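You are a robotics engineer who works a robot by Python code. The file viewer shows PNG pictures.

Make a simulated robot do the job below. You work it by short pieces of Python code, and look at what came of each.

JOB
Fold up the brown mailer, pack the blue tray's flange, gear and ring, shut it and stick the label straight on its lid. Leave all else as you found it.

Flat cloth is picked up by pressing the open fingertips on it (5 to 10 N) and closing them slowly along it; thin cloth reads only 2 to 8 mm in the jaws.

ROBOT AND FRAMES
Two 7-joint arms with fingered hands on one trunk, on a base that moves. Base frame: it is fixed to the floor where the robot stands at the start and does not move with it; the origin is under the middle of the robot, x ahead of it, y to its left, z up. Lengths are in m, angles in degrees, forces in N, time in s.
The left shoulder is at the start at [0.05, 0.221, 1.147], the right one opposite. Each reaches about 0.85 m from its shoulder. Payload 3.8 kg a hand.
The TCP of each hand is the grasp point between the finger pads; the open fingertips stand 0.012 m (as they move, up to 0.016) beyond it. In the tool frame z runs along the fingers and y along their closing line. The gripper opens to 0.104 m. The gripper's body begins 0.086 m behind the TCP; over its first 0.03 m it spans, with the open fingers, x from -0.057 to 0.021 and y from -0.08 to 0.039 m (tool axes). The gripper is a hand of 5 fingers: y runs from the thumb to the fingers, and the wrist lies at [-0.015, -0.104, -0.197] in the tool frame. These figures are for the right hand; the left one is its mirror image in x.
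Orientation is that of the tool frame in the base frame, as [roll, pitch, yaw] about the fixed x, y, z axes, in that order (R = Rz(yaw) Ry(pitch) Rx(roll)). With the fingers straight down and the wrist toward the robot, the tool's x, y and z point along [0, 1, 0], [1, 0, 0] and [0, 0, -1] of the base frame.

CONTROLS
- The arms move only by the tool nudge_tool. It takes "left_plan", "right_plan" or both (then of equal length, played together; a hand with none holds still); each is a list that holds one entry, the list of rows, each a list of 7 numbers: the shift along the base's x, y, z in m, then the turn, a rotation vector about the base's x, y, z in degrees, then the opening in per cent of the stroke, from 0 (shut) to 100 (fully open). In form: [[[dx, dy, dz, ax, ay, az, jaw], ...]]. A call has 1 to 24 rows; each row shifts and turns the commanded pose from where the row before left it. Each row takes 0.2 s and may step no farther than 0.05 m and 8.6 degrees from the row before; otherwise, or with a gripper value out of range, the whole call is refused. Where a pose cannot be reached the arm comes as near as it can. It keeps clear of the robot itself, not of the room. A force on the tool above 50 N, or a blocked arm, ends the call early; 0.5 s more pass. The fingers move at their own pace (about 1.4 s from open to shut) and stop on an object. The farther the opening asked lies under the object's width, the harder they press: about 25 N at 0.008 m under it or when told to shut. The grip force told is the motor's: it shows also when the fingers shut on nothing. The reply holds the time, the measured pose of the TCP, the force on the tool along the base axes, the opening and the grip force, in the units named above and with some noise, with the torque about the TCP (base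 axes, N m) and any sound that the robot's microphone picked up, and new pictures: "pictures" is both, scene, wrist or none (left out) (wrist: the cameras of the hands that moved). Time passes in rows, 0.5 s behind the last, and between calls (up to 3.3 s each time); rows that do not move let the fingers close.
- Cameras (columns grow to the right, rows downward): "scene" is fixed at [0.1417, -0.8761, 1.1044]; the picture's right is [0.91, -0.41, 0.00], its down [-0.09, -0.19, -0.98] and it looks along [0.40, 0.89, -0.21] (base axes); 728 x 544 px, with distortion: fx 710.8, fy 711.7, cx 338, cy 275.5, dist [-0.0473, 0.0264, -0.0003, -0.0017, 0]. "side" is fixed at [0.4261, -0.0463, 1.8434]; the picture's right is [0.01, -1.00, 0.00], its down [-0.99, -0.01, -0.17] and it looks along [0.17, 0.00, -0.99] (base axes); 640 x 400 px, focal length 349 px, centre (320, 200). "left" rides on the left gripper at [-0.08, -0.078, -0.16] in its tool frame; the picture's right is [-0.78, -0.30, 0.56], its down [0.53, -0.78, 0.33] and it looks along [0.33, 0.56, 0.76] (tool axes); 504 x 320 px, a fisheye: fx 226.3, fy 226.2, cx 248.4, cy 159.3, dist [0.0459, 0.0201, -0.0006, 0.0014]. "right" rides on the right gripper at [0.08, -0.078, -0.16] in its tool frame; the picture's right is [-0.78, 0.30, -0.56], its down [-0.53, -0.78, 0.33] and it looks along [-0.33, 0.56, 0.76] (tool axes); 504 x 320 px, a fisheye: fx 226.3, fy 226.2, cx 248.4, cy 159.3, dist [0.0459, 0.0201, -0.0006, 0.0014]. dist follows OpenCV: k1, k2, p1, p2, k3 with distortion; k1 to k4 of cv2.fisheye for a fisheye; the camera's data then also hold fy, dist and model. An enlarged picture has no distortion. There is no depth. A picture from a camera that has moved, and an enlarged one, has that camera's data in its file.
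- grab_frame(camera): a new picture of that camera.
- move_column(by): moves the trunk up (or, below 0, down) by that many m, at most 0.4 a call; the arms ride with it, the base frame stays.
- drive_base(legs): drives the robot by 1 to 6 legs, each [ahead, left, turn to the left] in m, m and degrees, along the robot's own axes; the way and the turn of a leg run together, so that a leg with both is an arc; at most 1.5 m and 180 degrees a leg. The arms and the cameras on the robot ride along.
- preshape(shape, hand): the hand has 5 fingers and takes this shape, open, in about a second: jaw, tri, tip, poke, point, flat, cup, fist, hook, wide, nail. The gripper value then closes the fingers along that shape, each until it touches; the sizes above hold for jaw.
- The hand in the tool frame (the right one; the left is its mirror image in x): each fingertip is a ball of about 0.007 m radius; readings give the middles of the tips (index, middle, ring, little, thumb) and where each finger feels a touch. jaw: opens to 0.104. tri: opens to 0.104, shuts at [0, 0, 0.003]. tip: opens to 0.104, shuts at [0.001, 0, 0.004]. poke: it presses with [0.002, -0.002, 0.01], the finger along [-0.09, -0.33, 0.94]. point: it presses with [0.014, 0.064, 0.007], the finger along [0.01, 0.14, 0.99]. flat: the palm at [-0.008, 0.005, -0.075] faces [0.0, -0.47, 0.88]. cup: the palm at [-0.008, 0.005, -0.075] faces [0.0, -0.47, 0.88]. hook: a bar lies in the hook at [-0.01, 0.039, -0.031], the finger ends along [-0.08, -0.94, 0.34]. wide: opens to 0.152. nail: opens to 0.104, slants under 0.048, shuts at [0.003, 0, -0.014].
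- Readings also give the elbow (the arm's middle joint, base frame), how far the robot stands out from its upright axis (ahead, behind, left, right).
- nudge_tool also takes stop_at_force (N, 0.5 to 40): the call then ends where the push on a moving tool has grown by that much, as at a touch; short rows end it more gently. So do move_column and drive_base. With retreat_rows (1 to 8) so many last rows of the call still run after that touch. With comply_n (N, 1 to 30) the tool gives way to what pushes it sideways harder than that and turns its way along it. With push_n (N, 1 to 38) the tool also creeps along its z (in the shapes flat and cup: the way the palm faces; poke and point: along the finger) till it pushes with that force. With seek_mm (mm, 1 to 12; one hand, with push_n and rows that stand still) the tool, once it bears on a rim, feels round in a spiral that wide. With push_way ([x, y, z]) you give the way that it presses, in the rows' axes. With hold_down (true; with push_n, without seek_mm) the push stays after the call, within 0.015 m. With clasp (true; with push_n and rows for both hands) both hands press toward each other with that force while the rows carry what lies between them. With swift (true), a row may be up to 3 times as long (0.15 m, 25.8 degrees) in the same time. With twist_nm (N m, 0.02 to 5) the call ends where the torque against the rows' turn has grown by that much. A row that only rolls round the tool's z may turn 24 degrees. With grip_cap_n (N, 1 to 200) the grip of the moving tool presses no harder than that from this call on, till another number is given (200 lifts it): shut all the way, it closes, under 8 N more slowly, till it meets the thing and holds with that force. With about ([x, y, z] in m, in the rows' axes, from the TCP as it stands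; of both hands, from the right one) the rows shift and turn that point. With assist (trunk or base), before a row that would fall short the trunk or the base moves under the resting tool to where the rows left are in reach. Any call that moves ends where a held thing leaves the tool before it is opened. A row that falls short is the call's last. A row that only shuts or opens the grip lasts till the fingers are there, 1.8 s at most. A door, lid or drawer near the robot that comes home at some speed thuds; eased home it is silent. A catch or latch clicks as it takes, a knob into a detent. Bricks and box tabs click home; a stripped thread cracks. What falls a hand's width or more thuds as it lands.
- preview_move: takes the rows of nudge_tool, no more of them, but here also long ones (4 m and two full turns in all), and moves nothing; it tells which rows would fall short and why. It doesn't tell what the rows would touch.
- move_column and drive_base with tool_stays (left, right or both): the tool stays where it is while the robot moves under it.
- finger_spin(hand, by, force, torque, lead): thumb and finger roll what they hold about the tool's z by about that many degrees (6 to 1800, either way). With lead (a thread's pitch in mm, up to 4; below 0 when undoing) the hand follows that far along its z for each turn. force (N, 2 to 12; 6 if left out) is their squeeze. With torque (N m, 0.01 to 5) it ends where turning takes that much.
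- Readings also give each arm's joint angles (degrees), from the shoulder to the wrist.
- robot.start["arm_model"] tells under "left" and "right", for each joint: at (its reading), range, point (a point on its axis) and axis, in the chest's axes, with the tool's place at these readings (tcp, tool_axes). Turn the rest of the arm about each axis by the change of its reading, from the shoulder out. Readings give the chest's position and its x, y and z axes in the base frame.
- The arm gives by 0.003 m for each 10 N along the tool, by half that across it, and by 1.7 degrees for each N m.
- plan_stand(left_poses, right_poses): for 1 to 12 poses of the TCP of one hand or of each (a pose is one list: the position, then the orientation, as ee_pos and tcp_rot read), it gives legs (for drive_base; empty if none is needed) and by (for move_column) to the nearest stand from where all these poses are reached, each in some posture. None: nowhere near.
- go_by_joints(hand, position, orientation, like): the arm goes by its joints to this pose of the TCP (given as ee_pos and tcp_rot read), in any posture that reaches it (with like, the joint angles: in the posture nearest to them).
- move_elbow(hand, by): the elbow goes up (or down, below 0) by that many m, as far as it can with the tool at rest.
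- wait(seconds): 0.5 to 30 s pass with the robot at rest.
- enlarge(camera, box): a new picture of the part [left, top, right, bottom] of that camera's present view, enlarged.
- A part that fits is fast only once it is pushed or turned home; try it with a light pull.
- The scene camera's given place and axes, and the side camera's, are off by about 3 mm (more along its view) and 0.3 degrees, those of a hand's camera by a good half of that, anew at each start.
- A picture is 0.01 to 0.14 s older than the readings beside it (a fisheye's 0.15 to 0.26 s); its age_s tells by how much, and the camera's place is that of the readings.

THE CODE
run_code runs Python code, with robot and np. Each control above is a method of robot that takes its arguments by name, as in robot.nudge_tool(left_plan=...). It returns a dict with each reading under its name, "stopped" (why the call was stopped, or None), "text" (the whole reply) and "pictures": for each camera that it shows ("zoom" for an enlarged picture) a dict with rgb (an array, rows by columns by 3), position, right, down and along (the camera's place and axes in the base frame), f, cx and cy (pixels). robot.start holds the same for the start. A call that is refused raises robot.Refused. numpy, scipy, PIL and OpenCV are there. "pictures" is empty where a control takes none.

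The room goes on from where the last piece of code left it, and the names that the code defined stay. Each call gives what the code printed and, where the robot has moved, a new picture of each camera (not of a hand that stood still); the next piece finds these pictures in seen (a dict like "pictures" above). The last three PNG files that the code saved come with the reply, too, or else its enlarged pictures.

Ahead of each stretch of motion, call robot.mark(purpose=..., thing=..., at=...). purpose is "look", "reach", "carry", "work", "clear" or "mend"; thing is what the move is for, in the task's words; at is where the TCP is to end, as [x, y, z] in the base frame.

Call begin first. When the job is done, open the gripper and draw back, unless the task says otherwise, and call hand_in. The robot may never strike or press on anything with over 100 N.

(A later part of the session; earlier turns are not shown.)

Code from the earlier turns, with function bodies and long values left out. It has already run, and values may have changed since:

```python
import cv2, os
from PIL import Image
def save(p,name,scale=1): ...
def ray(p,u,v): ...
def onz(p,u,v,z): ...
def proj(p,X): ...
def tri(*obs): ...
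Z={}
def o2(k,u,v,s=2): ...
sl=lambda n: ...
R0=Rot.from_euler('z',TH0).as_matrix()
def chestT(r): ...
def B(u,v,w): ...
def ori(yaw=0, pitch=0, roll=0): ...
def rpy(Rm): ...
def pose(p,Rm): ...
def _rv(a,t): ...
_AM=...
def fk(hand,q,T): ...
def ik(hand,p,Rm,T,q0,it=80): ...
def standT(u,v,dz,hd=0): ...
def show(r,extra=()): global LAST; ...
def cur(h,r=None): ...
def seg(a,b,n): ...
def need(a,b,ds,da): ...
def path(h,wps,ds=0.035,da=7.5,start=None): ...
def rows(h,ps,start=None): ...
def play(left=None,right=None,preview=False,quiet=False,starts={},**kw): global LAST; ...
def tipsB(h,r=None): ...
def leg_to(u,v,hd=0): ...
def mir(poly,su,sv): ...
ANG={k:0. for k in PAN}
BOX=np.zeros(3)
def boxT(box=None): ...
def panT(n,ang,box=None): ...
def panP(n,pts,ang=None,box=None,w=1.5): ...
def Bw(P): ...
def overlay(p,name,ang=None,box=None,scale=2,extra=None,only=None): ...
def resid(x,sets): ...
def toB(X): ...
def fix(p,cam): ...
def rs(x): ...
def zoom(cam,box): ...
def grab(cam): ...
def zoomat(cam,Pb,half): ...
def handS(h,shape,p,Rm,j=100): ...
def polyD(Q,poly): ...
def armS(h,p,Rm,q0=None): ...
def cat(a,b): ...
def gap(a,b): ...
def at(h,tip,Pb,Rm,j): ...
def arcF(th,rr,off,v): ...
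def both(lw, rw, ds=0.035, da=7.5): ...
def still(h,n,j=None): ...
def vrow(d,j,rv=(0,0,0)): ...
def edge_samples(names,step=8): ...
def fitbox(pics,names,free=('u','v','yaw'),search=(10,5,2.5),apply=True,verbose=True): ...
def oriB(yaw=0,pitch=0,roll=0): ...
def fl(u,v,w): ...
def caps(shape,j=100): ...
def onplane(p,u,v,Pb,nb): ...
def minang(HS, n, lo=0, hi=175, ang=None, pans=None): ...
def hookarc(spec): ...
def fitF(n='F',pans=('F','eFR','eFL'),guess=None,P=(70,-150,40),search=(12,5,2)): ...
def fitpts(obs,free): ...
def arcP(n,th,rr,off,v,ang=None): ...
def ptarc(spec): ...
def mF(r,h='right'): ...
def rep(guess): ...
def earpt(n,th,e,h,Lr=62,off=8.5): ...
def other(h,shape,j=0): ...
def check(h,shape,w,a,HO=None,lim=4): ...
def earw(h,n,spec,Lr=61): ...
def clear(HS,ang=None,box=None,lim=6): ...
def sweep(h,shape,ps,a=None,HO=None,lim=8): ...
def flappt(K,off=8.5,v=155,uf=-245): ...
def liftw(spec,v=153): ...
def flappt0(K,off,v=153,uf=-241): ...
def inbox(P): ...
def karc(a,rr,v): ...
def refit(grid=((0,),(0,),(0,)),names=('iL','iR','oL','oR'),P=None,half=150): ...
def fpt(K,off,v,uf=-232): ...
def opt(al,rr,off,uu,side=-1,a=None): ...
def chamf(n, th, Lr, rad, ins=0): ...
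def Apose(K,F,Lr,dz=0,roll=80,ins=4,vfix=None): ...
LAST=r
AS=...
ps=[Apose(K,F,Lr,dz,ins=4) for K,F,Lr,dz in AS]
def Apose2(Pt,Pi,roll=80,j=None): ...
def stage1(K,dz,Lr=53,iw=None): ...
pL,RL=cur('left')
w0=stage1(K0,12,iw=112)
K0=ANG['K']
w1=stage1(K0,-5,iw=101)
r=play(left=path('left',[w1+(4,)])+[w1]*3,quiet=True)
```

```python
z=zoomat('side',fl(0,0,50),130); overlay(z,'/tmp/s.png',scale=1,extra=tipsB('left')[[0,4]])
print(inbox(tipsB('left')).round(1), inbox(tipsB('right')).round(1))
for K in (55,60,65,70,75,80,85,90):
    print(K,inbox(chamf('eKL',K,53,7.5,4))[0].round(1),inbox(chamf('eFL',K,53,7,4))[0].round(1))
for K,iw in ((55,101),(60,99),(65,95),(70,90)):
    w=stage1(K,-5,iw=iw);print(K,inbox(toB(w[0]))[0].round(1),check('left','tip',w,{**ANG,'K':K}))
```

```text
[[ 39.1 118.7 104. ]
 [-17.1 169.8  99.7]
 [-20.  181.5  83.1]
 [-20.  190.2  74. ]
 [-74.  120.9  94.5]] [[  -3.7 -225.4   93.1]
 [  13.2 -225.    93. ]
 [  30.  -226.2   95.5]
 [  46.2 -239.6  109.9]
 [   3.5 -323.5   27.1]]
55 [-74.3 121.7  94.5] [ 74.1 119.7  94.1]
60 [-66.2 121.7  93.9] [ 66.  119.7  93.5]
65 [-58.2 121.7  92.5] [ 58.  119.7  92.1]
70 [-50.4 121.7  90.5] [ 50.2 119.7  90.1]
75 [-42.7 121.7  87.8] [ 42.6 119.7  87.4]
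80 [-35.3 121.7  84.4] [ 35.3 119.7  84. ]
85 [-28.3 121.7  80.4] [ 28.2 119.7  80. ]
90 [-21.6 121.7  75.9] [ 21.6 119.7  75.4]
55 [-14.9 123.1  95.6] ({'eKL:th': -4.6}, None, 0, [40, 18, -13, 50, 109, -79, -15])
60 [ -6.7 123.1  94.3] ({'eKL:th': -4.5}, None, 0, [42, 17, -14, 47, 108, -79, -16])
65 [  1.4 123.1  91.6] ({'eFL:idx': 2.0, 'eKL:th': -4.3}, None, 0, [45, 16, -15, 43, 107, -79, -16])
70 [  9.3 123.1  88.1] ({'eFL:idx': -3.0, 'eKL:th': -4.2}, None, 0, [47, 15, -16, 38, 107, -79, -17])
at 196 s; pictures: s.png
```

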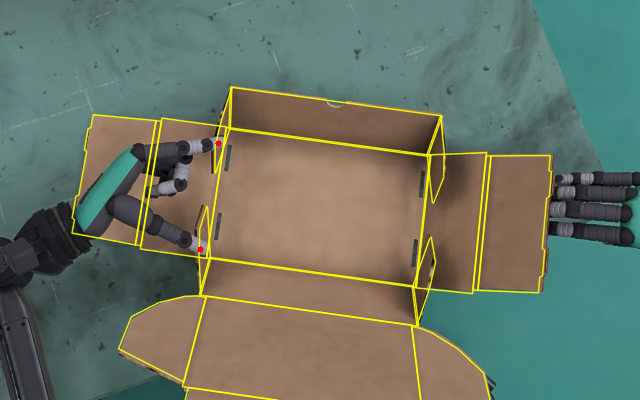

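```python
ps=[stage1(K,dz,iw=iw) for K,dz,iw in ((57,-5.5,101),(59,-5.5,100),(61,-5.5,99),(63,-5.5,98),(65,-5.5,96),(67,-5.5,93),(68,-5.5,90),(68.5,-5.5,87.5))]
robot.mark(purpose='work',thing='brown mailer: front and back walls',at=ps[-1][0].tolist())
r=play(left=ps+[ps[-1]]*2,starts={'left':w1});w1=ps[-1]
print(mF(r,'left'),inbox(tipsB('left'))[[0,4]].round(1), r['left_fingers feel'] if 'left_fingers feel' in r else [k for k in r if 'left' in k])
z=zoomat('side',fl(0,0,50),130)
fitbox([z],['floor','F','K','lid','oL','iL','fL','fR'],free=('u','v','yaw','F','K'),search=(18,8,3,2))
overlay(z,'/tmp/s.png',scale=2,extra=tipsB('left')[[0,4]])
overlay(grab('left'),'/tmp/l.png',scale=2,extra=tipsB('left')[[0,4]])
```

```text
t 198.5 stopped: None
  left B [38.3 94.7 88.4] F [-0.1  1.1  5.8] w 0.1019 g 0.1 tip q [ 46.  15. -16.  41. 106. -79. -15.]
     idx [91.6 67.2 91.1] thumb [-16.  119.9  86.5]
  right B [-135.3 -261.4   62.3] F [ 0.2 -0.6 -0.6] w 0.1011 g 0.1 jaw q [-15.  54.   9. 103. 126. -61. -84.]
     idx [-120.2 -212.7   93.3] thumb [-155.8 -304.4   27.3]
  * left_mean force [-1.09, 0.37, 4.85]
  * left_touch [[0.0024, 0.0563, -0.0048], None, None, None, [0.0056, -0.0558, -0.0205]]
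  * right_mean force [0.08, -0.06, 0.15]
  * left joints allow a turn about the tool's z of [10.0, -90.0]
[-0.92  0.69  4.85] [[ 67.4 118.2  91.1]
 [-52.4 119.7  86.5]] ['left_ee_pos', 'left_tcp_rot', 'left_contact_force', 'left_mean force', 'left_wrist_torque', 'left_grip_width', 'left_grasp_force', 'left_shape', 'left_fingertips', 'left_touch', 'left_joint angles', 'left_elbow', "left joints allow a turn about the tool's z of", 'trunk travel left (down, up)']
fit {'u': -18.36, 'v': -11.47, 'yaw': -24.97, 'F': 61.64, 'K': 68.24} n [109] med 0.4
at 199 s; pictures: scene, left, side, s.png, l.png
```

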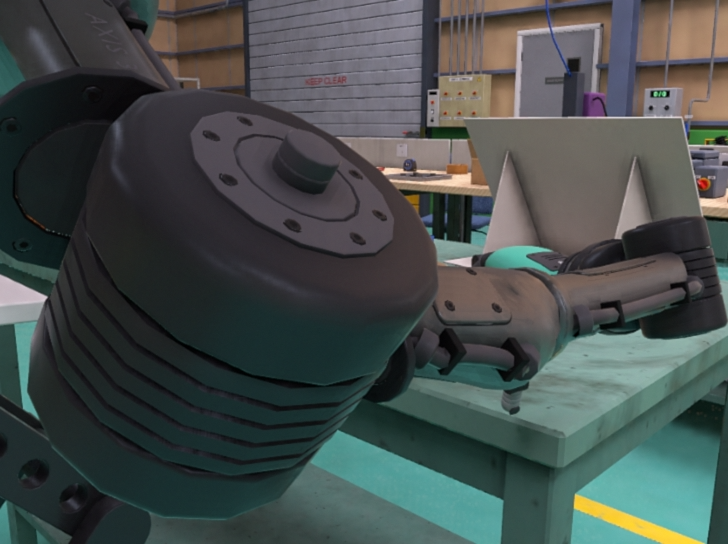

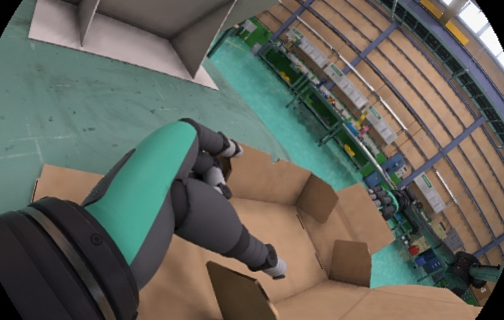

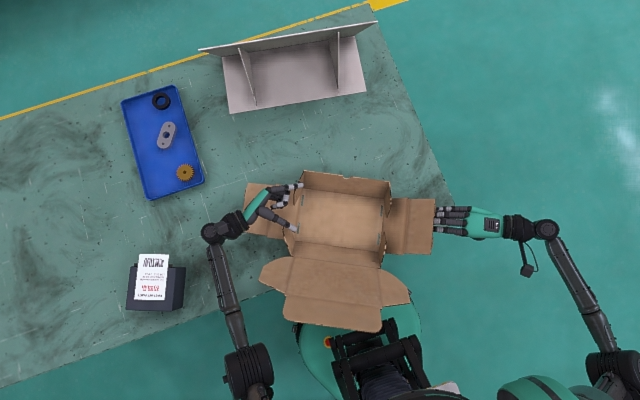

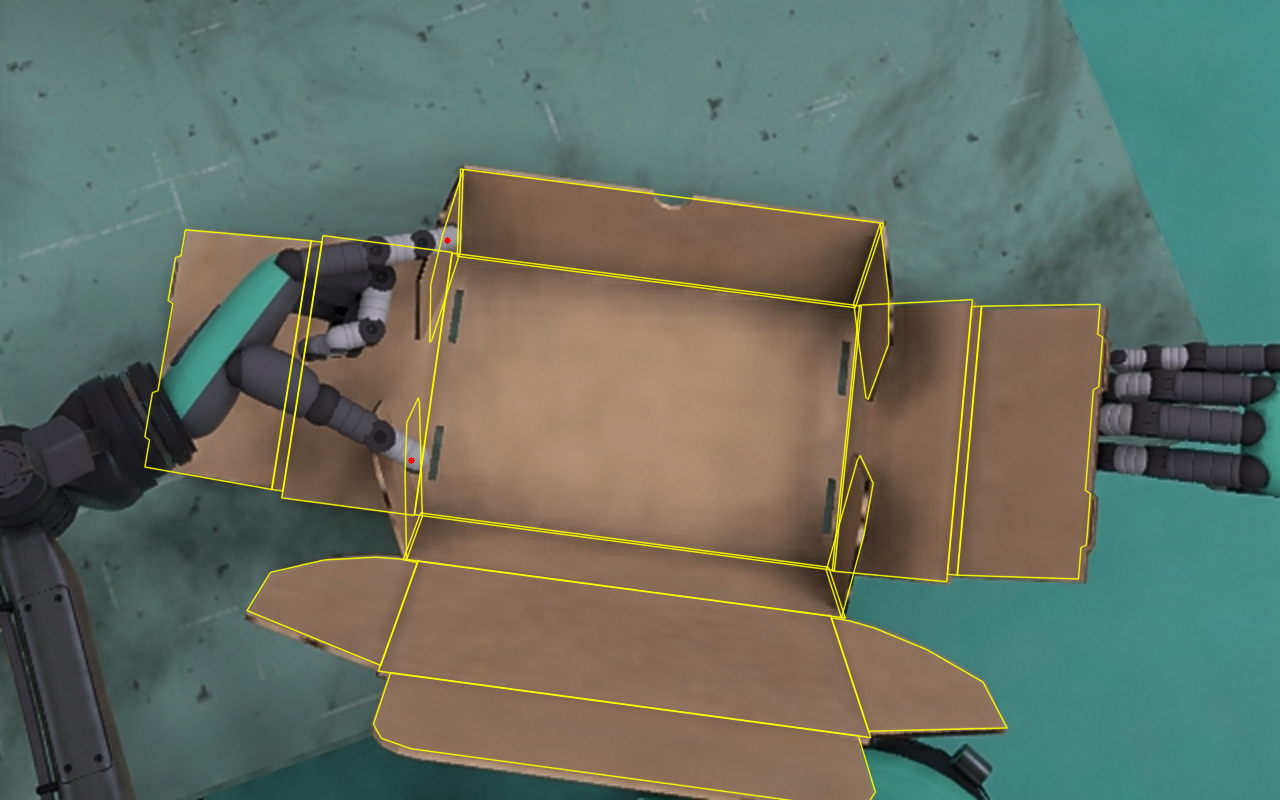

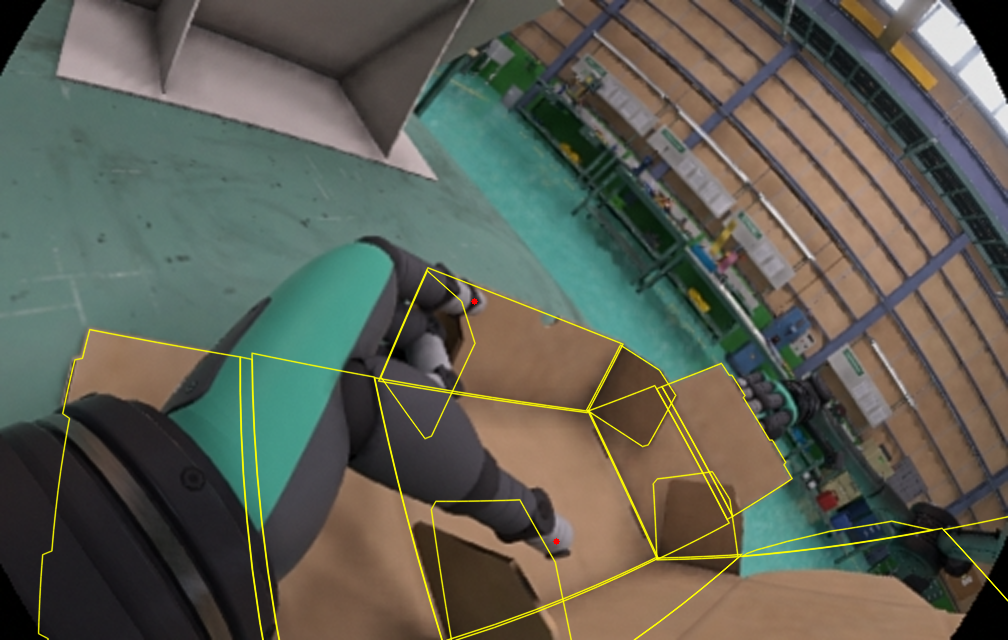

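```python
z1=zoomat('side',fl(0,125,60),45); overlay(z1,'/tmp/a.png',scale=2,extra=tipsB('left')[[0,4]],only=['floor','F','K','eFL','eKL'])
Image.fromarray(cv2.resize(z1['rgb'],None,fx=2,fy=2,interpolation=cv2.INTER_CUBIC)).save('/tmp/a0.png')
pr=grab('right'); z2=zoomat('right',fl(-20,0,80),70); overlay(z2,'/tmp/b.png',scale=2,extra=tipsB('left')[[0,4]])
p,Rm=cur('left')
print([inbox(toB(p+Rm@np.array(t)))[0].round(1) for t in LAST['left_touch'] if t])
print(caps('tip',100))
```

```text
[array([ 62.9, 124.9,  88.8]), array([-49. , 141.7,  84.7])]
[('palm', (2, -50, -118), (10, 18, -79), 15), ('palm', (-15, -55, -120), (-12, 18, -81), 17), ('palm', (-30, -50, -118), (-40, 15, -81), 14), ('flange', (-15, -62, -140), (-15, -104, -197), 38), ('cam', (87, -89, -175), (87, -89, -175), 27), ('camarm', (80, -89, -175), (10, -80, -160), 10), ('th', (0, -32, -88), (0, -45.55, -51), 14), ('th', (0, -45.55, -51), (0, -52.705, -17), 9.5), ('th', (0, -52.705, -17), (0, -58.5, 2), 7.7), ('mid', (-9, 30, -72), (-9, 33, -31), 8), ('mid', (-9, 33, -31), (-9, 2, -30), 8), ('mid', (-9, 2, -30), (-9, -4, -47), 7.5), ('ring', (-26, 28, -75), (-26, 29, -37), 8), ('ring', (-26, 29, -37), (-25, -1, -40), 8), ('lit', (-43, 24, -80), (-41, 24, -46), 8), ('lit', (-41, 24, -46), (-38, -4, -50), 8), ('idx', (10, 29, -70), (4, 40.625, -35), 8), ('idx', (4, 40.625, -35), (0, 58.5, 2.5), 7.3)]
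at 199 s; pictures: a.png, a0.png, b.png
```

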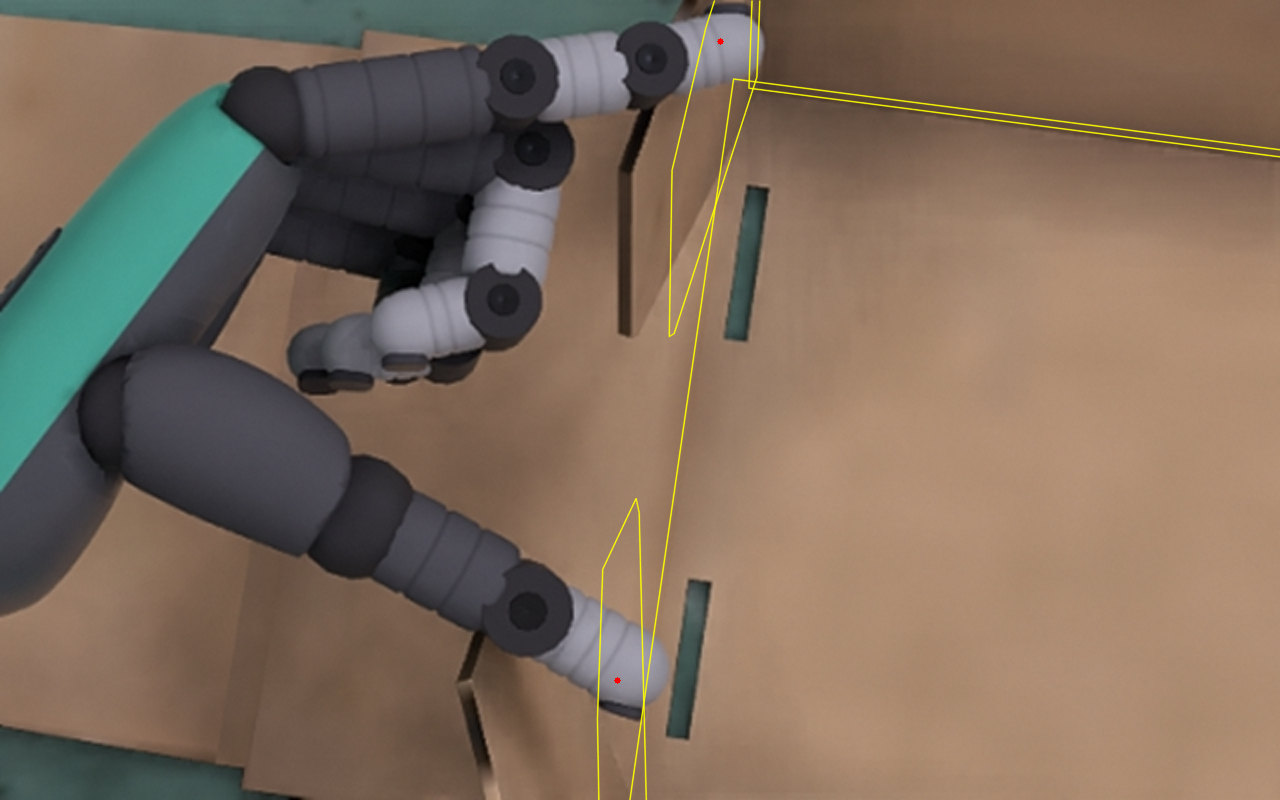

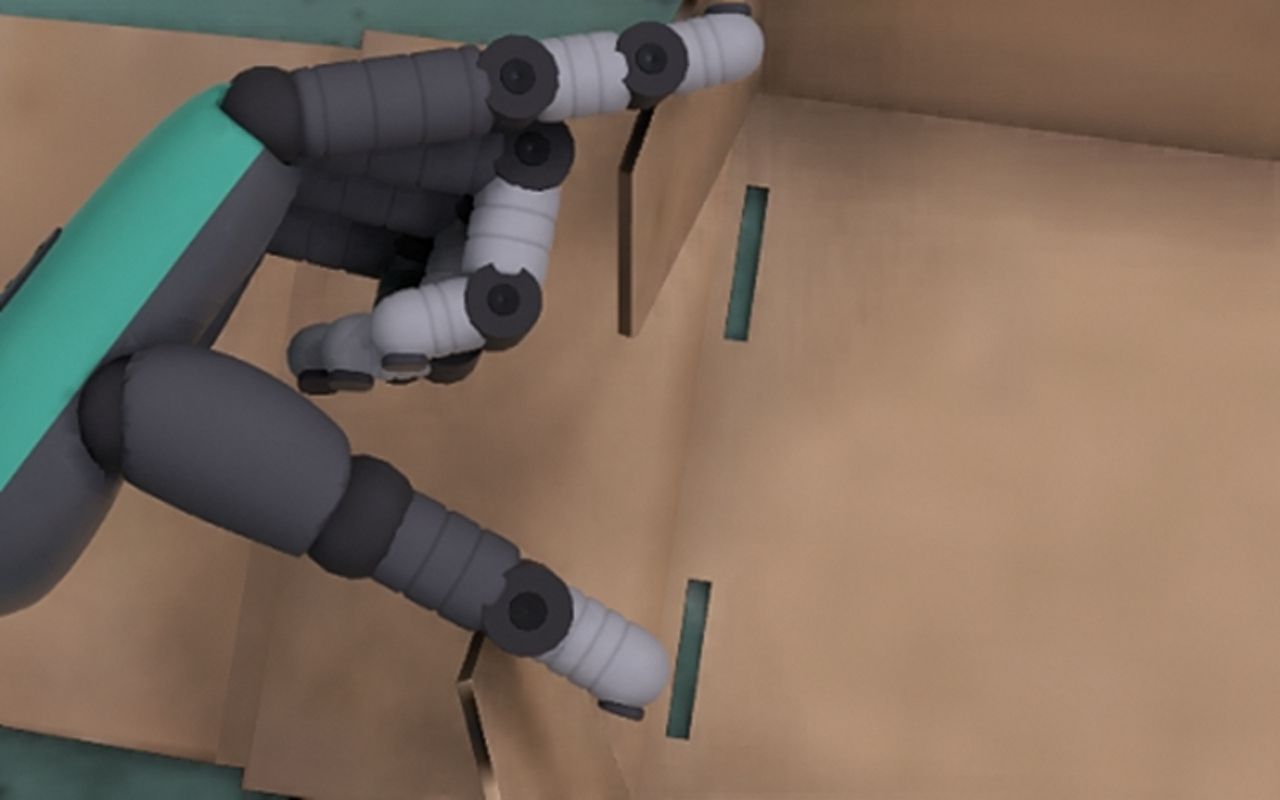

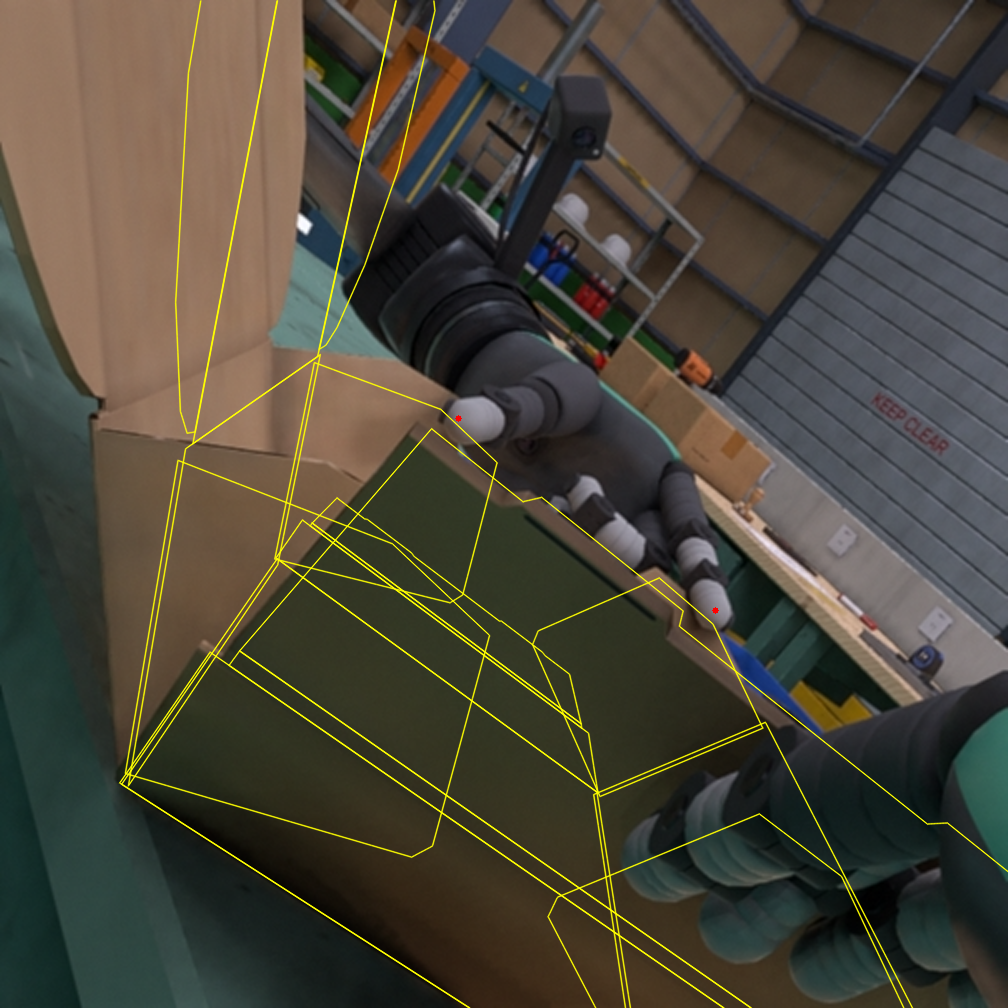

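```python
z=zoomat('side',fl(-40,0,50),140)
res={}
for K in (50,55,60,65,70):
    a0=dict(ANG);b0=BOX.copy();ANG['K']=K
    b,a=fitbox([z],['floor','F','K','lid','tuck','oL','iL','fL','fR'],free=('u','v','yaw','F','K'),search=(6,3,2),apply=False)
    ANG.update(a0)
overlay(z,'/tmp/s.png',scale=2,extra=tipsB('left')[[0,4]])
Image.fromarray(cv2.resize(grab('right')['rgb'],None,fx=2,fy=2)).save('/tmp/r.png')
print(robot.start['arm_model']['left'] if False else _AM['left']['rg'])
```

```text
fit {'u': -18.69, 'v': -11.25, 'yaw': -25.05, 'F': 62.7, 'K': 54.43} n [119] med 0.28
fit {'u': -18.68, 'v': -11.24, 'yaw': -25.05, 'F': 62.71, 'K': 54.42} n [119] med 0.25
fit {'u': -18.7, 'v': -11.25, 'yaw': -25.05, 'F': 62.71, 'K': 54.42} n [119] med 0.28
fit {'u': -19.6, 'v': -11.07, 'yaw': -25.28, 'F': 61.83, 'K': 63.97} n [59] med 0.17
fit {'u': -19.62, 'v': -11.1, 'yaw': -25.27, 'F': 61.83, 'K': 70.0} n [58] med 0.21
[[ -66.  170.]
 [ -23.  147.]
 [-147.  147.]
 [   2.  144.]
 [-164.  164.]
 [-115.  115.]
 [-172.  172.]]
at 199 s; pictures: s.png, r.png
```

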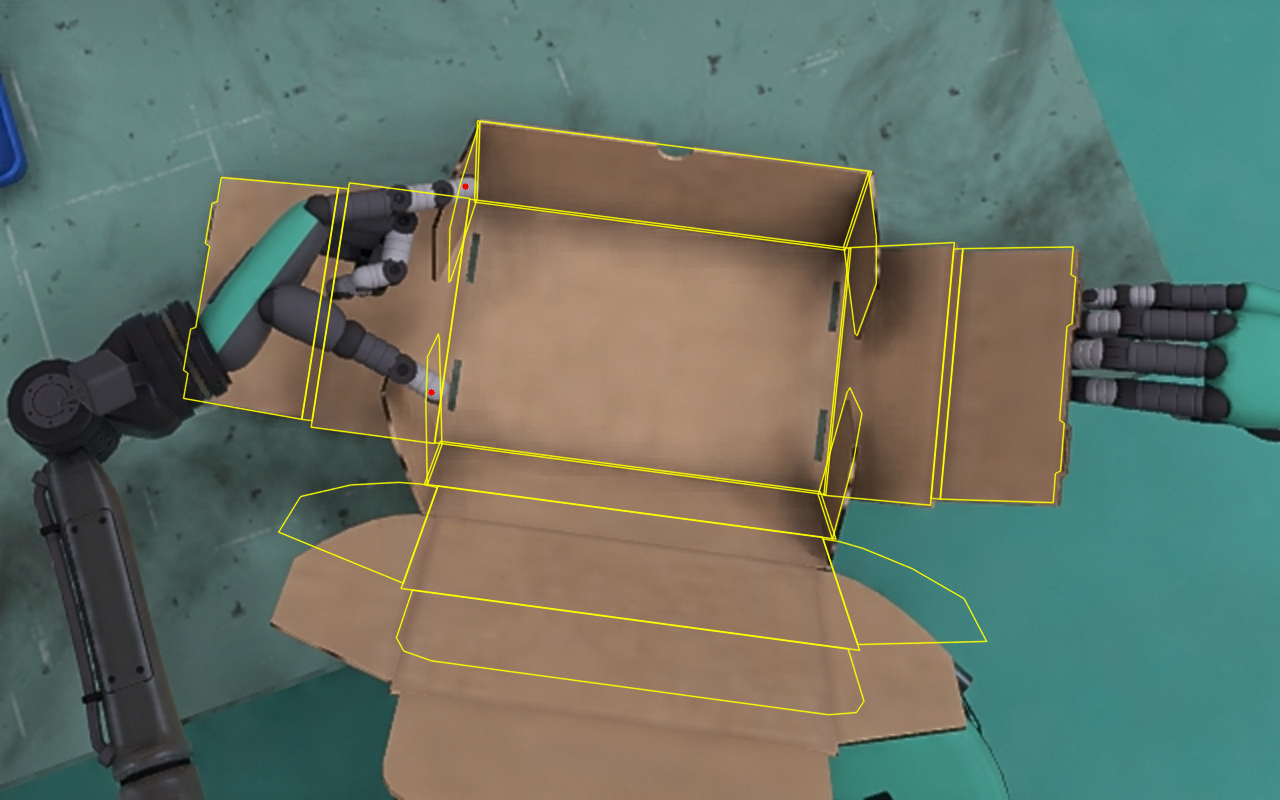

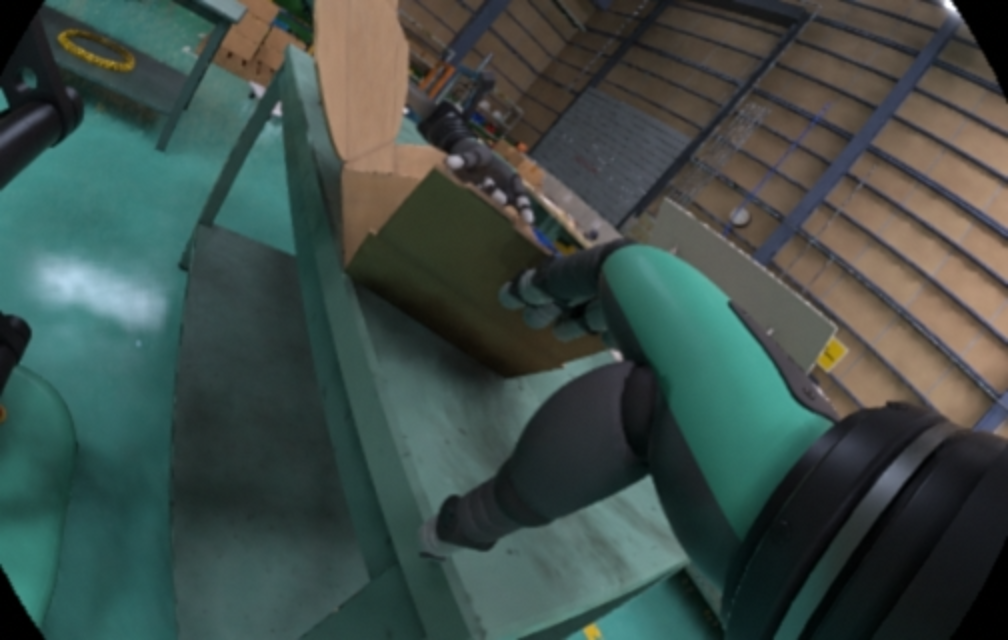

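```python
ANG['K']=54.4;ANG['F']=62.7;BOX[:]=[-18.7,-11.25,-25.05];ANG['eKL']=58;ANG['eFL']=76;ANG['oR']=45
def Fpt(F,h,v,off=0): return panP('F',[(77.5+h,v,1.5-off)],{**ANG,'F':F})[0]
def Kpt(K,h,v,off=0): return panP('K',[(-77.5-h,v,1.5-off)],{**ANG,'K':K})[0]
up={**ANG,'K':91,'F':91,'eKL':75}
for yaw in (0,10):
  for roll in (35,45,55):
    for v in (-60,-20):
        w=(Bw(Fpt(91,60,v))[0],oriB(yaw,0,roll),5)
        c=check('right','jaw',w,up,lim=25);print(yaw,roll,v,{k:x for k,x in c[0].items() if not k.startswith('F:')},c[2:])
```

```text
0 35 -60 {'eFR:fin': 8.4, 'eFR:palm': 24.3, 'iR:wrist': -1.2, 'iR:fore': 19.5, 'fR:wrist': 16.1, 'fR:flange': 8.7} (12, [110, 39, -147, 105, 164, 31, 8])
0 35 -20 {'lid:wrist': -14.7, 'lid:flange': 16.7, 'lid:fore': 18.5, 'tuck:wrist': -6.6, 'tuck:flange': 21.6, 'tuck:fore': 23.4, 'eFR:palm': 23.6, 'fR:wrist': -21.2, 'fR:flange': 4.7, 'fR:fore': -14.9} (0, [23, 14, -24, 102, 8, -66, 66])
0 45 -60 {'eFR:fin': 9.9, 'eFR:palm': 19.4, 'eFR:th': 20.1, 'iR:wrist': -4.0, 'iR:fore': 16.9, 'fR:wrist': 8.2, 'fR:flange': 15.5} (5, [110, 39, -147, 106, 164, 34, 13])
0 45 -20 {'eFR:palm': 8.3, 'iR:wrist': -4.6, 'fR:wrist': 1.9, 'fR:flange': 5.0, 'fR:fore': 21.6} (7, [109, 31, -147, 101, 164, 33, 19])
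0 55 -60 {'eFR:fin': 11.7, 'eFR:palm': 14.8, 'eFR:th': 11.1, 'oR:palm': 17.9, 'sR:palm': 17.7, 'iR:wrist': -18.7, 'iR:palm': 17.7, 'iR:flange': -2.8, 'iR:fore': 5.7, 'fR:wrist': 11.2} (0, [96, 49, -129, 107, 164, 33, 3])
0 55 -20 {'eFR:fin': 24.6, 'eFR:palm': -7.4, 'eFR:flange': 24.8, 'iR:wrist': -10.3, 'iR:flange': 20.1, 'iR:fore': 21.8, 'fR:wrist': -9.5, 'fR:flange': 7.6, 'fR:fore': 9.2} (0, [107, 32, -144, 102, 164, 38, 22])
10 35 -60 {'eFR:fin': 15.2, 'eFR:th': 24.8, 'fR:wrist': 3.3} (0, [25, 31, -28, 105, 29, -58, 62])
10 35 -20 {'lid:wrist': 13.3, 'tuck:wrist': 18.9, 'fR:wrist': 0.2, 'fR:fore': 11.9} (0, [28, 23, -30, 100, 24, -60, 61])
10 45 -60 {'eFR:fin': 16.7, 'eFR:palm': 24.9, 'eFR:th': 16.1, 'iR:flange': 18.2, 'fR:wrist': 15.2} (0, [23, 37, -30, 104, 36, -45, 66])
10 45 -20 {'eFR:palm': 14.3, 'iR:fore': 23.4, 'fR:wrist': 4.6} (0, [25, 28, -30, 100, 31, -48, 64])
10 55 -60 {'eFR:fin': 19.1, 'eFR:palm': 19.9, 'eFR:th': 7.2, 'oR:palm': 20.2, 'sR:palm': 18.7, 'iR:wrist': -3.8, 'iR:palm': 13.0, 'iR:flange': -9.2, 'iR:fore': 11.3} (0, [25, 44, -37, 102, 43, -29, 72])
10 55 -20 {'eFR:palm': -0.6, 'iR:wrist': -1.7, 'iR:flange': 11.6, 'iR:fore': 5.0, 'fR:wrist': 10.5} (0, [24, 33, -33, 98, 39, -35, 67])
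at 199 s; pictures: none, as the robot has not moved
```

```python
out=[]
q0=np.array([25,31,-28,105,29,-58,62.])
for yaw in (10,15,20,25):
  for pitch in (0,8):
    for roll in (30,38,45):
      for v in (-75,-50,-25):
        w=(Bw(Fpt(91,62,v))[0],oriB(yaw,pitch,roll),5)
        A,q,e=armS('right',*w[:2],q0);HA=cat(handS('right','jaw',*w),A)
        c={k:x for k,x in clear(HA,up,lim=40).items() if not k.startswith('F:')}
        m=min(c.items(),key=lambda t:t[1]) if c else ('',40)
        out.append((m[1],yaw,pitch,roll,v,m[0],round(e*1000),q.round().astype(int).tolist()))
for o in sorted(out,reverse=True)[:25]: print(o)
print([o for o in sorted(out,reverse=True) if o[1]==10][:4]);print([o for o in sorted(out,reverse=True) if o[2]==0][:6])
```

```text
(40, 25, 8, 30, -25, '', 0, [41, 27, -36, 90, 47, -66, 44])
(40, 20, 8, 30, -25, '', 0, [39, 27, -35, 92, 42, -67, 51])
(37.2, 25, 8, 38, -25, 'floor:fin', 0, [37, 28, -33, 89, 53, -60, 42])
(36.7, 20, 8, 38, -25, 'floor:fin', 0, [35, 28, -32, 92, 47, -61, 49])
(36.0, 25, 0, 38, -25, 'eFR:palm', 0, [33, 31, -33, 94, 49, -52, 42])
(35.4, 15, 8, 30, -25, 'fR:wrist', 0, [37, 26, -34, 94, 36, -68, 56])
(35.3, 25, 0, 30, -25, 'fR:wrist', 0, [36, 30, -35, 95, 42, -59, 45])
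(33.0, 25, 8, 45, -25, 'eFR:palm', 0, [35, 29, -31, 88, 59, -56, 40])
(32.5, 15, 8, 38, -25, 'eFR:palm', 0, [33, 27, -31, 95, 40, -61, 56])
(32.3, 25, 0, 30, -50, 'eFR:th', 0, [34, 33, -33, 98, 44, -58, 44])
(32.1, 25, 8, 30, -50, 'eFR:fin', 0, [38, 31, -34, 93, 49, -66, 43])
(29.3, 25, 8, 38, -50, 'eFR:th', 0, [35, 32, -31, 92, 55, -60, 41])
(28.8, 20, 0, 38, -25, 'fR:wrist', 0, [31, 30, -32, 96, 42, -53, 49])
(28.3, 20, 8, 38, -50, 'eFR:fin', 0, [33, 31, -30, 95, 49, -60, 48])
(28.3, 20, 8, 30, -50, 'eFR:fin', 0, [37, 31, -33, 95, 44, -67, 50])
(27.8, 20, 8, 45, -25, 'eFR:palm', 0, [32, 28, -29, 92, 52, -55, 48])
(26.9, 20, 0, 38, -50, 'eFR:th', 0, [29, 33, -30, 99, 44, -53, 48])
(25.5, 25, 0, 38, -50, 'eFR:th', 0, [31, 34, -31, 96, 52, -52, 41])
(25.5, 20, 0, 30, -50, 'fR:wrist', 0, [32, 32, -33, 100, 37, -60, 50])
(25.4, 15, 8, 45, -50, 'eFR:th', 0, [27, 31, -26, 97, 48, -55, 54])
(25.0, 15, 8, 38, -50, 'eFR:fin', 0, [31, 31, -29, 98, 43, -61, 55])
(24.7, 15, 8, 30, -50, 'eFR:fin', 0, [35, 29, -32, 97, 38, -68, 56])
(24.2, 20, 8, 45, -50, 'eFR:th', 0, [30, 32, -27, 94, 55, -55, 47])
(24.1, 10, 8, 30, -25, 'fR:wrist', 0, [36, 24, -33, 96, 30, -70, 62])
(24.0, 10, 8, 38, -25, 'fR:wrist', 0, [31, 25, -30, 97, 34, -63, 62])
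[(24.1, 10, 8, 30, -25, 'fR:wrist', 0, [36, 24, -33, 96, 30, -70, 62]), (24.0, 10, 8, 38, -25, 'fR:wrist', 0, [31, 25, -30, 97, 34, -63, 62]), (22.4, 10, 8, 45, -50, 'eFR:palm', 0, [25, 30, -25, 100, 41, -56, 61]), (22.0, 10, 8, 38, -50, 'eFR:fin', 0, [29, 29, -28, 100, 37, -62, 61])]
[(36.0, 25, 0, 38, -25, 'eFR:palm', 0, [33, 31, -33, 94, 49, -52, 42]), (35.3, 25, 0, 30, -25, 'fR:wrist', 0, [36, 30, -35, 95, 42, -59, 45]), (32.3, 25, 0, 30, -50, 'eFR:th', 0, [34, 33, -33, 98, 44, -58, 44]), (28.8, 20, 0, 38, -25, 'fR:wrist', 0, [31, 30, -32, 96, 42, -53, 49]), (26.9, 20, 0, 38, -50, 'eFR:th', 0, [29, 33, -30, 99, 44, -53, 48]), (25.5, 25, 0, 38, -50, 'eFR:th', 0, [31, 34, -31, 96, 52, -52, 41])]
at 199 s; pictures: none, as the robot has not moved
```

```python
Lw=[(w1[0]+[0,0,0.022],w1[1],100),(Bw(fl(-15,165,112))[0],oriB(8,0,-75),100),(Bw(fl(-35,195,95))[0],oriB(20,0,-70),100)]
Rg=oriB(12,10,38)
pR,RR=cur('right')
g1=Fpt(75,63,-30)
Rw=[(Bw(fl(5,-310,85))[0],oriB(85,-30,3),90),(Bw(fl(30,-275,165))[0],oriB(62,-12,15),75),(Bw(fl(75,-150,160))[0],oriB(30,5,30),60),(Bw(g1+fl(14,-25,48)-fl(0,0,0))[0],Rg,55),(Bw(g1+fl(6,0,0)-fl(0,0,0))[0],Rg,50)]
Lp=path('left',Lw,start=w1,ds=0.02);Rp=path('right',Rw)
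print(inbox(toB(pR)))
sweep('left','tip',Lp[1:],lim=10);sweep('right','jaw',Rp,lim=12)
res=play(left=Lp,right=Rp,preview=True,starts={'left':w1})
```

```text
[[   0.2854 -275.9597   62.3   ]]
rows 6 near {} gap (999,) ikerr 0 q [ 25.  30.  -9.  77.  99. -58.   4.]
rows 18 near {'F:fin': (11.9, 17)} gap (999,) ikerr 11 q [-66. 147.  37.  93.  52. -11. 128.]
PREVIEW right hand would fall short: row 18 (row 18: joint 1, 2 at its end (1 is at the shoulder); short by 0.014 m and 0.0 degrees; another posture of the arm reaches the last pose; with assist the robot looks for a place from which the rows are in reach)
left fingertips at the last pose, as now bent (base frame): [[0.59, 0.103, 0.942], [0.52, 0.138, 0.952], [0.513, 0.15, 0.939], [0.51, 0.16, 0.931], [0.476, 0.079, 0.943]]
right fingertips at the last pose, as now bent (base frame): [[0.7, -0.135, 0.899], [0.699, -0.147, 0.888], [0.7, -0.162, 0.881], [0.7, -0.187, 0.887], [0.584, -0.149, 0.918]]
at 199 s; pictures: scene, side
```

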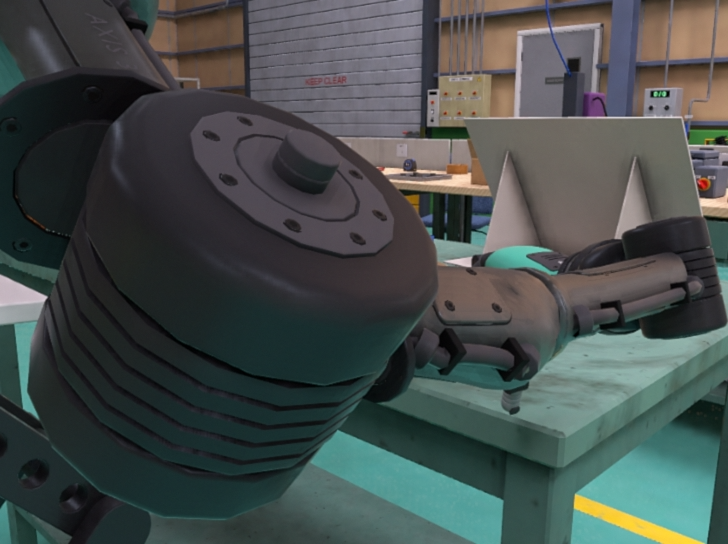

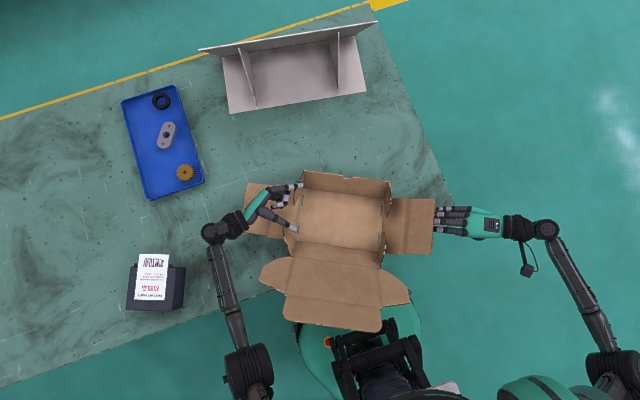

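```python
T=chestT(LAST);qa=np.array(LAST['right_joint angles'],float)
qb,_,_,_=ik('right',*Rw[-1][:2],T,[28,26,-30,99,33,-60,60.]);print(qb.round())
for s in np.linspace(0,1,7):
    p_,R_,pts,_=fk('right',qa+(qb-qa)*s,T)
    Rb=boxT()[:3,:3].T@R0.T@R_
    print(round(s,2),inbox(toB(p_))[0].round(),'y',Rb[:,1].round(2),'z',Rb[:,2].round(2),'wrist',inbox(toB(pts[5]))[0].round())
```

```text
[ 35.  25. -29.  90.  40. -63.  56.]
0.0 [   1. -277.   62.] y [-0.01  0.82  0.57] z [-0.01  0.57 -0.82] wrist [  18. -475.  165.]
0.17 [   3. -254.   35.] y [0.22 0.87 0.44] z [-0.17  0.48 -0.86] wrist [  27. -442.  154.]
0.33 [  11. -222.   16.] y [0.44 0.86 0.27] z [-0.3   0.43 -0.85] wrist [  38. -400.  149.]
0.5 [  25. -182.    8.] y [0.62 0.78 0.09] z [-0.39  0.4  -0.83] wrist [  47. -350.  154.]
0.67 [  45. -134.   12.] y [ 0.77  0.64 -0.06] z [-0.42  0.42 -0.8 ] wrist [  54. -294.  168.]
0.83 [ 71. -83.  29.] y [ 0.89  0.44 -0.15] z [-0.38  0.48 -0.79] wrist [  57. -236.  192.]
1.0 [100. -30.  62.] y [ 0.96  0.2  -0.17] z [-0.26  0.57 -0.78] wrist [  52. -176.  224.]
at 199 s; pictures: none, as the robot has not moved
```

```python
def jori(h,qa,qb,s): return fk(h,np.array(qa,float)+(np.array(qb,float)-np.array(qa,float))*s,chestT(LAST))[1]
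Rw=[(Bw(fl(3,-312,80))[0],jori('right',qa,qb,0.12),85),(Bw(fl(25,-275,150))[0],jori('right',qa,qb,0.4),65),(Bw(fl(75,-150,148))[0],jori('right',qa,qb,0.75),55),(Bw(g1+fl(14,-25,48)-fl(0,0,0))[0],Rg,50),(Bw(g1+fl(6,0,0)-fl(0,0,0))[0],Rg,50)]
Rp=path('right',Rw,ds=0.04,da=8)
sweep('right','jaw',Rp,lim=12)
res=play(left=Lp,right=Rp,preview=True,starts={'left':w1})
```

```text
rows 15 near {'F:fin': (11.9, 14)} gap (999,) ikerr 0 q [ 46.  37. -49.  90.  50. -53.  67.]
PREVIEW every row is in reach
left fingertips at the last pose, as now bent (base frame): [[0.59, 0.103, 0.942], [0.52, 0.138, 0.952], [0.513, 0.15, 0.939], [0.51, 0.16, 0.931], [0.476, 0.079, 0.943]]
right fingertips at the last pose, as now bent (base frame): [[0.7, -0.135, 0.899], [0.699, -0.148, 0.888], [0.7, -0.162, 0.881], [0.7, -0.187, 0.887], [0.584, -0.149, 0.918]]
at 199 s; pictures: scene, side
```

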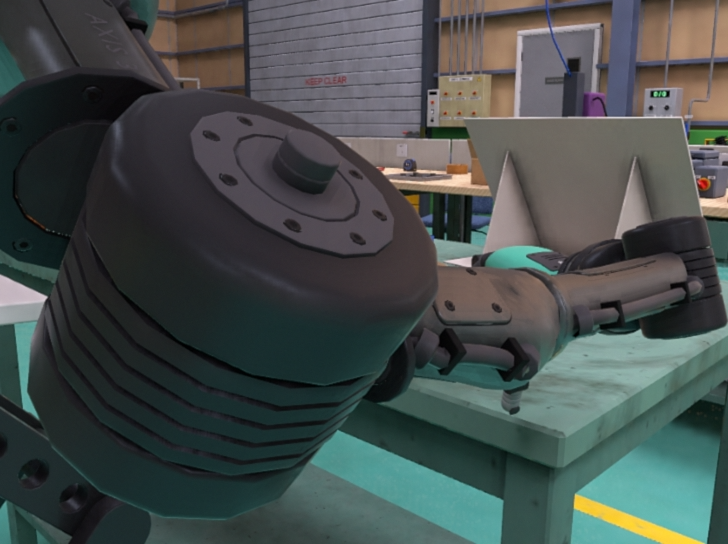

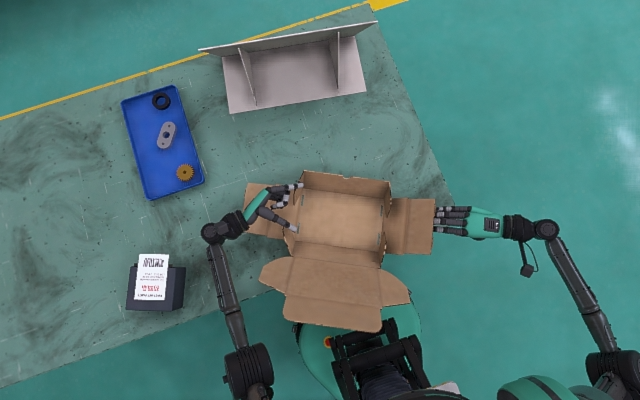

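```python
robot.mark(purpose='mend',thing='brown mailer: front wall',at=Rp[-1][0].tolist())
r=play(left=Lp,right=Rp,starts={'left':w1},quiet=True);print(r['stopped'])
r=robot.preshape(shape='wide',hand='left');show(r)
print(np.array(r['left_fingertips'])*1000)
z=zoomat('side',fl(0,60,50),140)
fitbox([z],['floor','F','K','lid','tuck','oL','iL','fL','fR'],free=('u','v','yaw','F','K'),search=(8,4,2))
overlay(z,'/tmp/s.png',scale=2,extra=tipsB('left'))
```

```text
None
t 204.4 stopped: None
  left B [ 33.1 178.8  96. ] F [ 0.  -0.5 -0.4] w 0.1498 g 0.0 wide q [ 25.  31. -10.  77. 100. -58.   4.]
     idx [116.  183.2 106.7] thumb [-48.5 199.8 100.4]
  right B [ 59.7 -80.9  59.7] F [ 0.2  0.3 -0.4] w 0.0523 g 0.1 jaw q [ 45.  36. -47.  90.  49. -54.  67.]
     idx [ 93.4 -81.5  55. ] thumb [ 28.4 -71.5  63.7]
[[ -5.6  82.3 -14.7]
 [ 11.   80.6 -11.7]
 [ 28.5  78.5 -14.1]
 [ 47.5  71.3 -30.6]
 [  0.2 -83.1 -14.4]]
fit {'u': -18.56, 'v': -11.32, 'yaw': -25.04, 'F': 62.7, 'K': 54.14} n [95] med 0.33
at 204 s; pictures: scene, right, left, side, s.png
```

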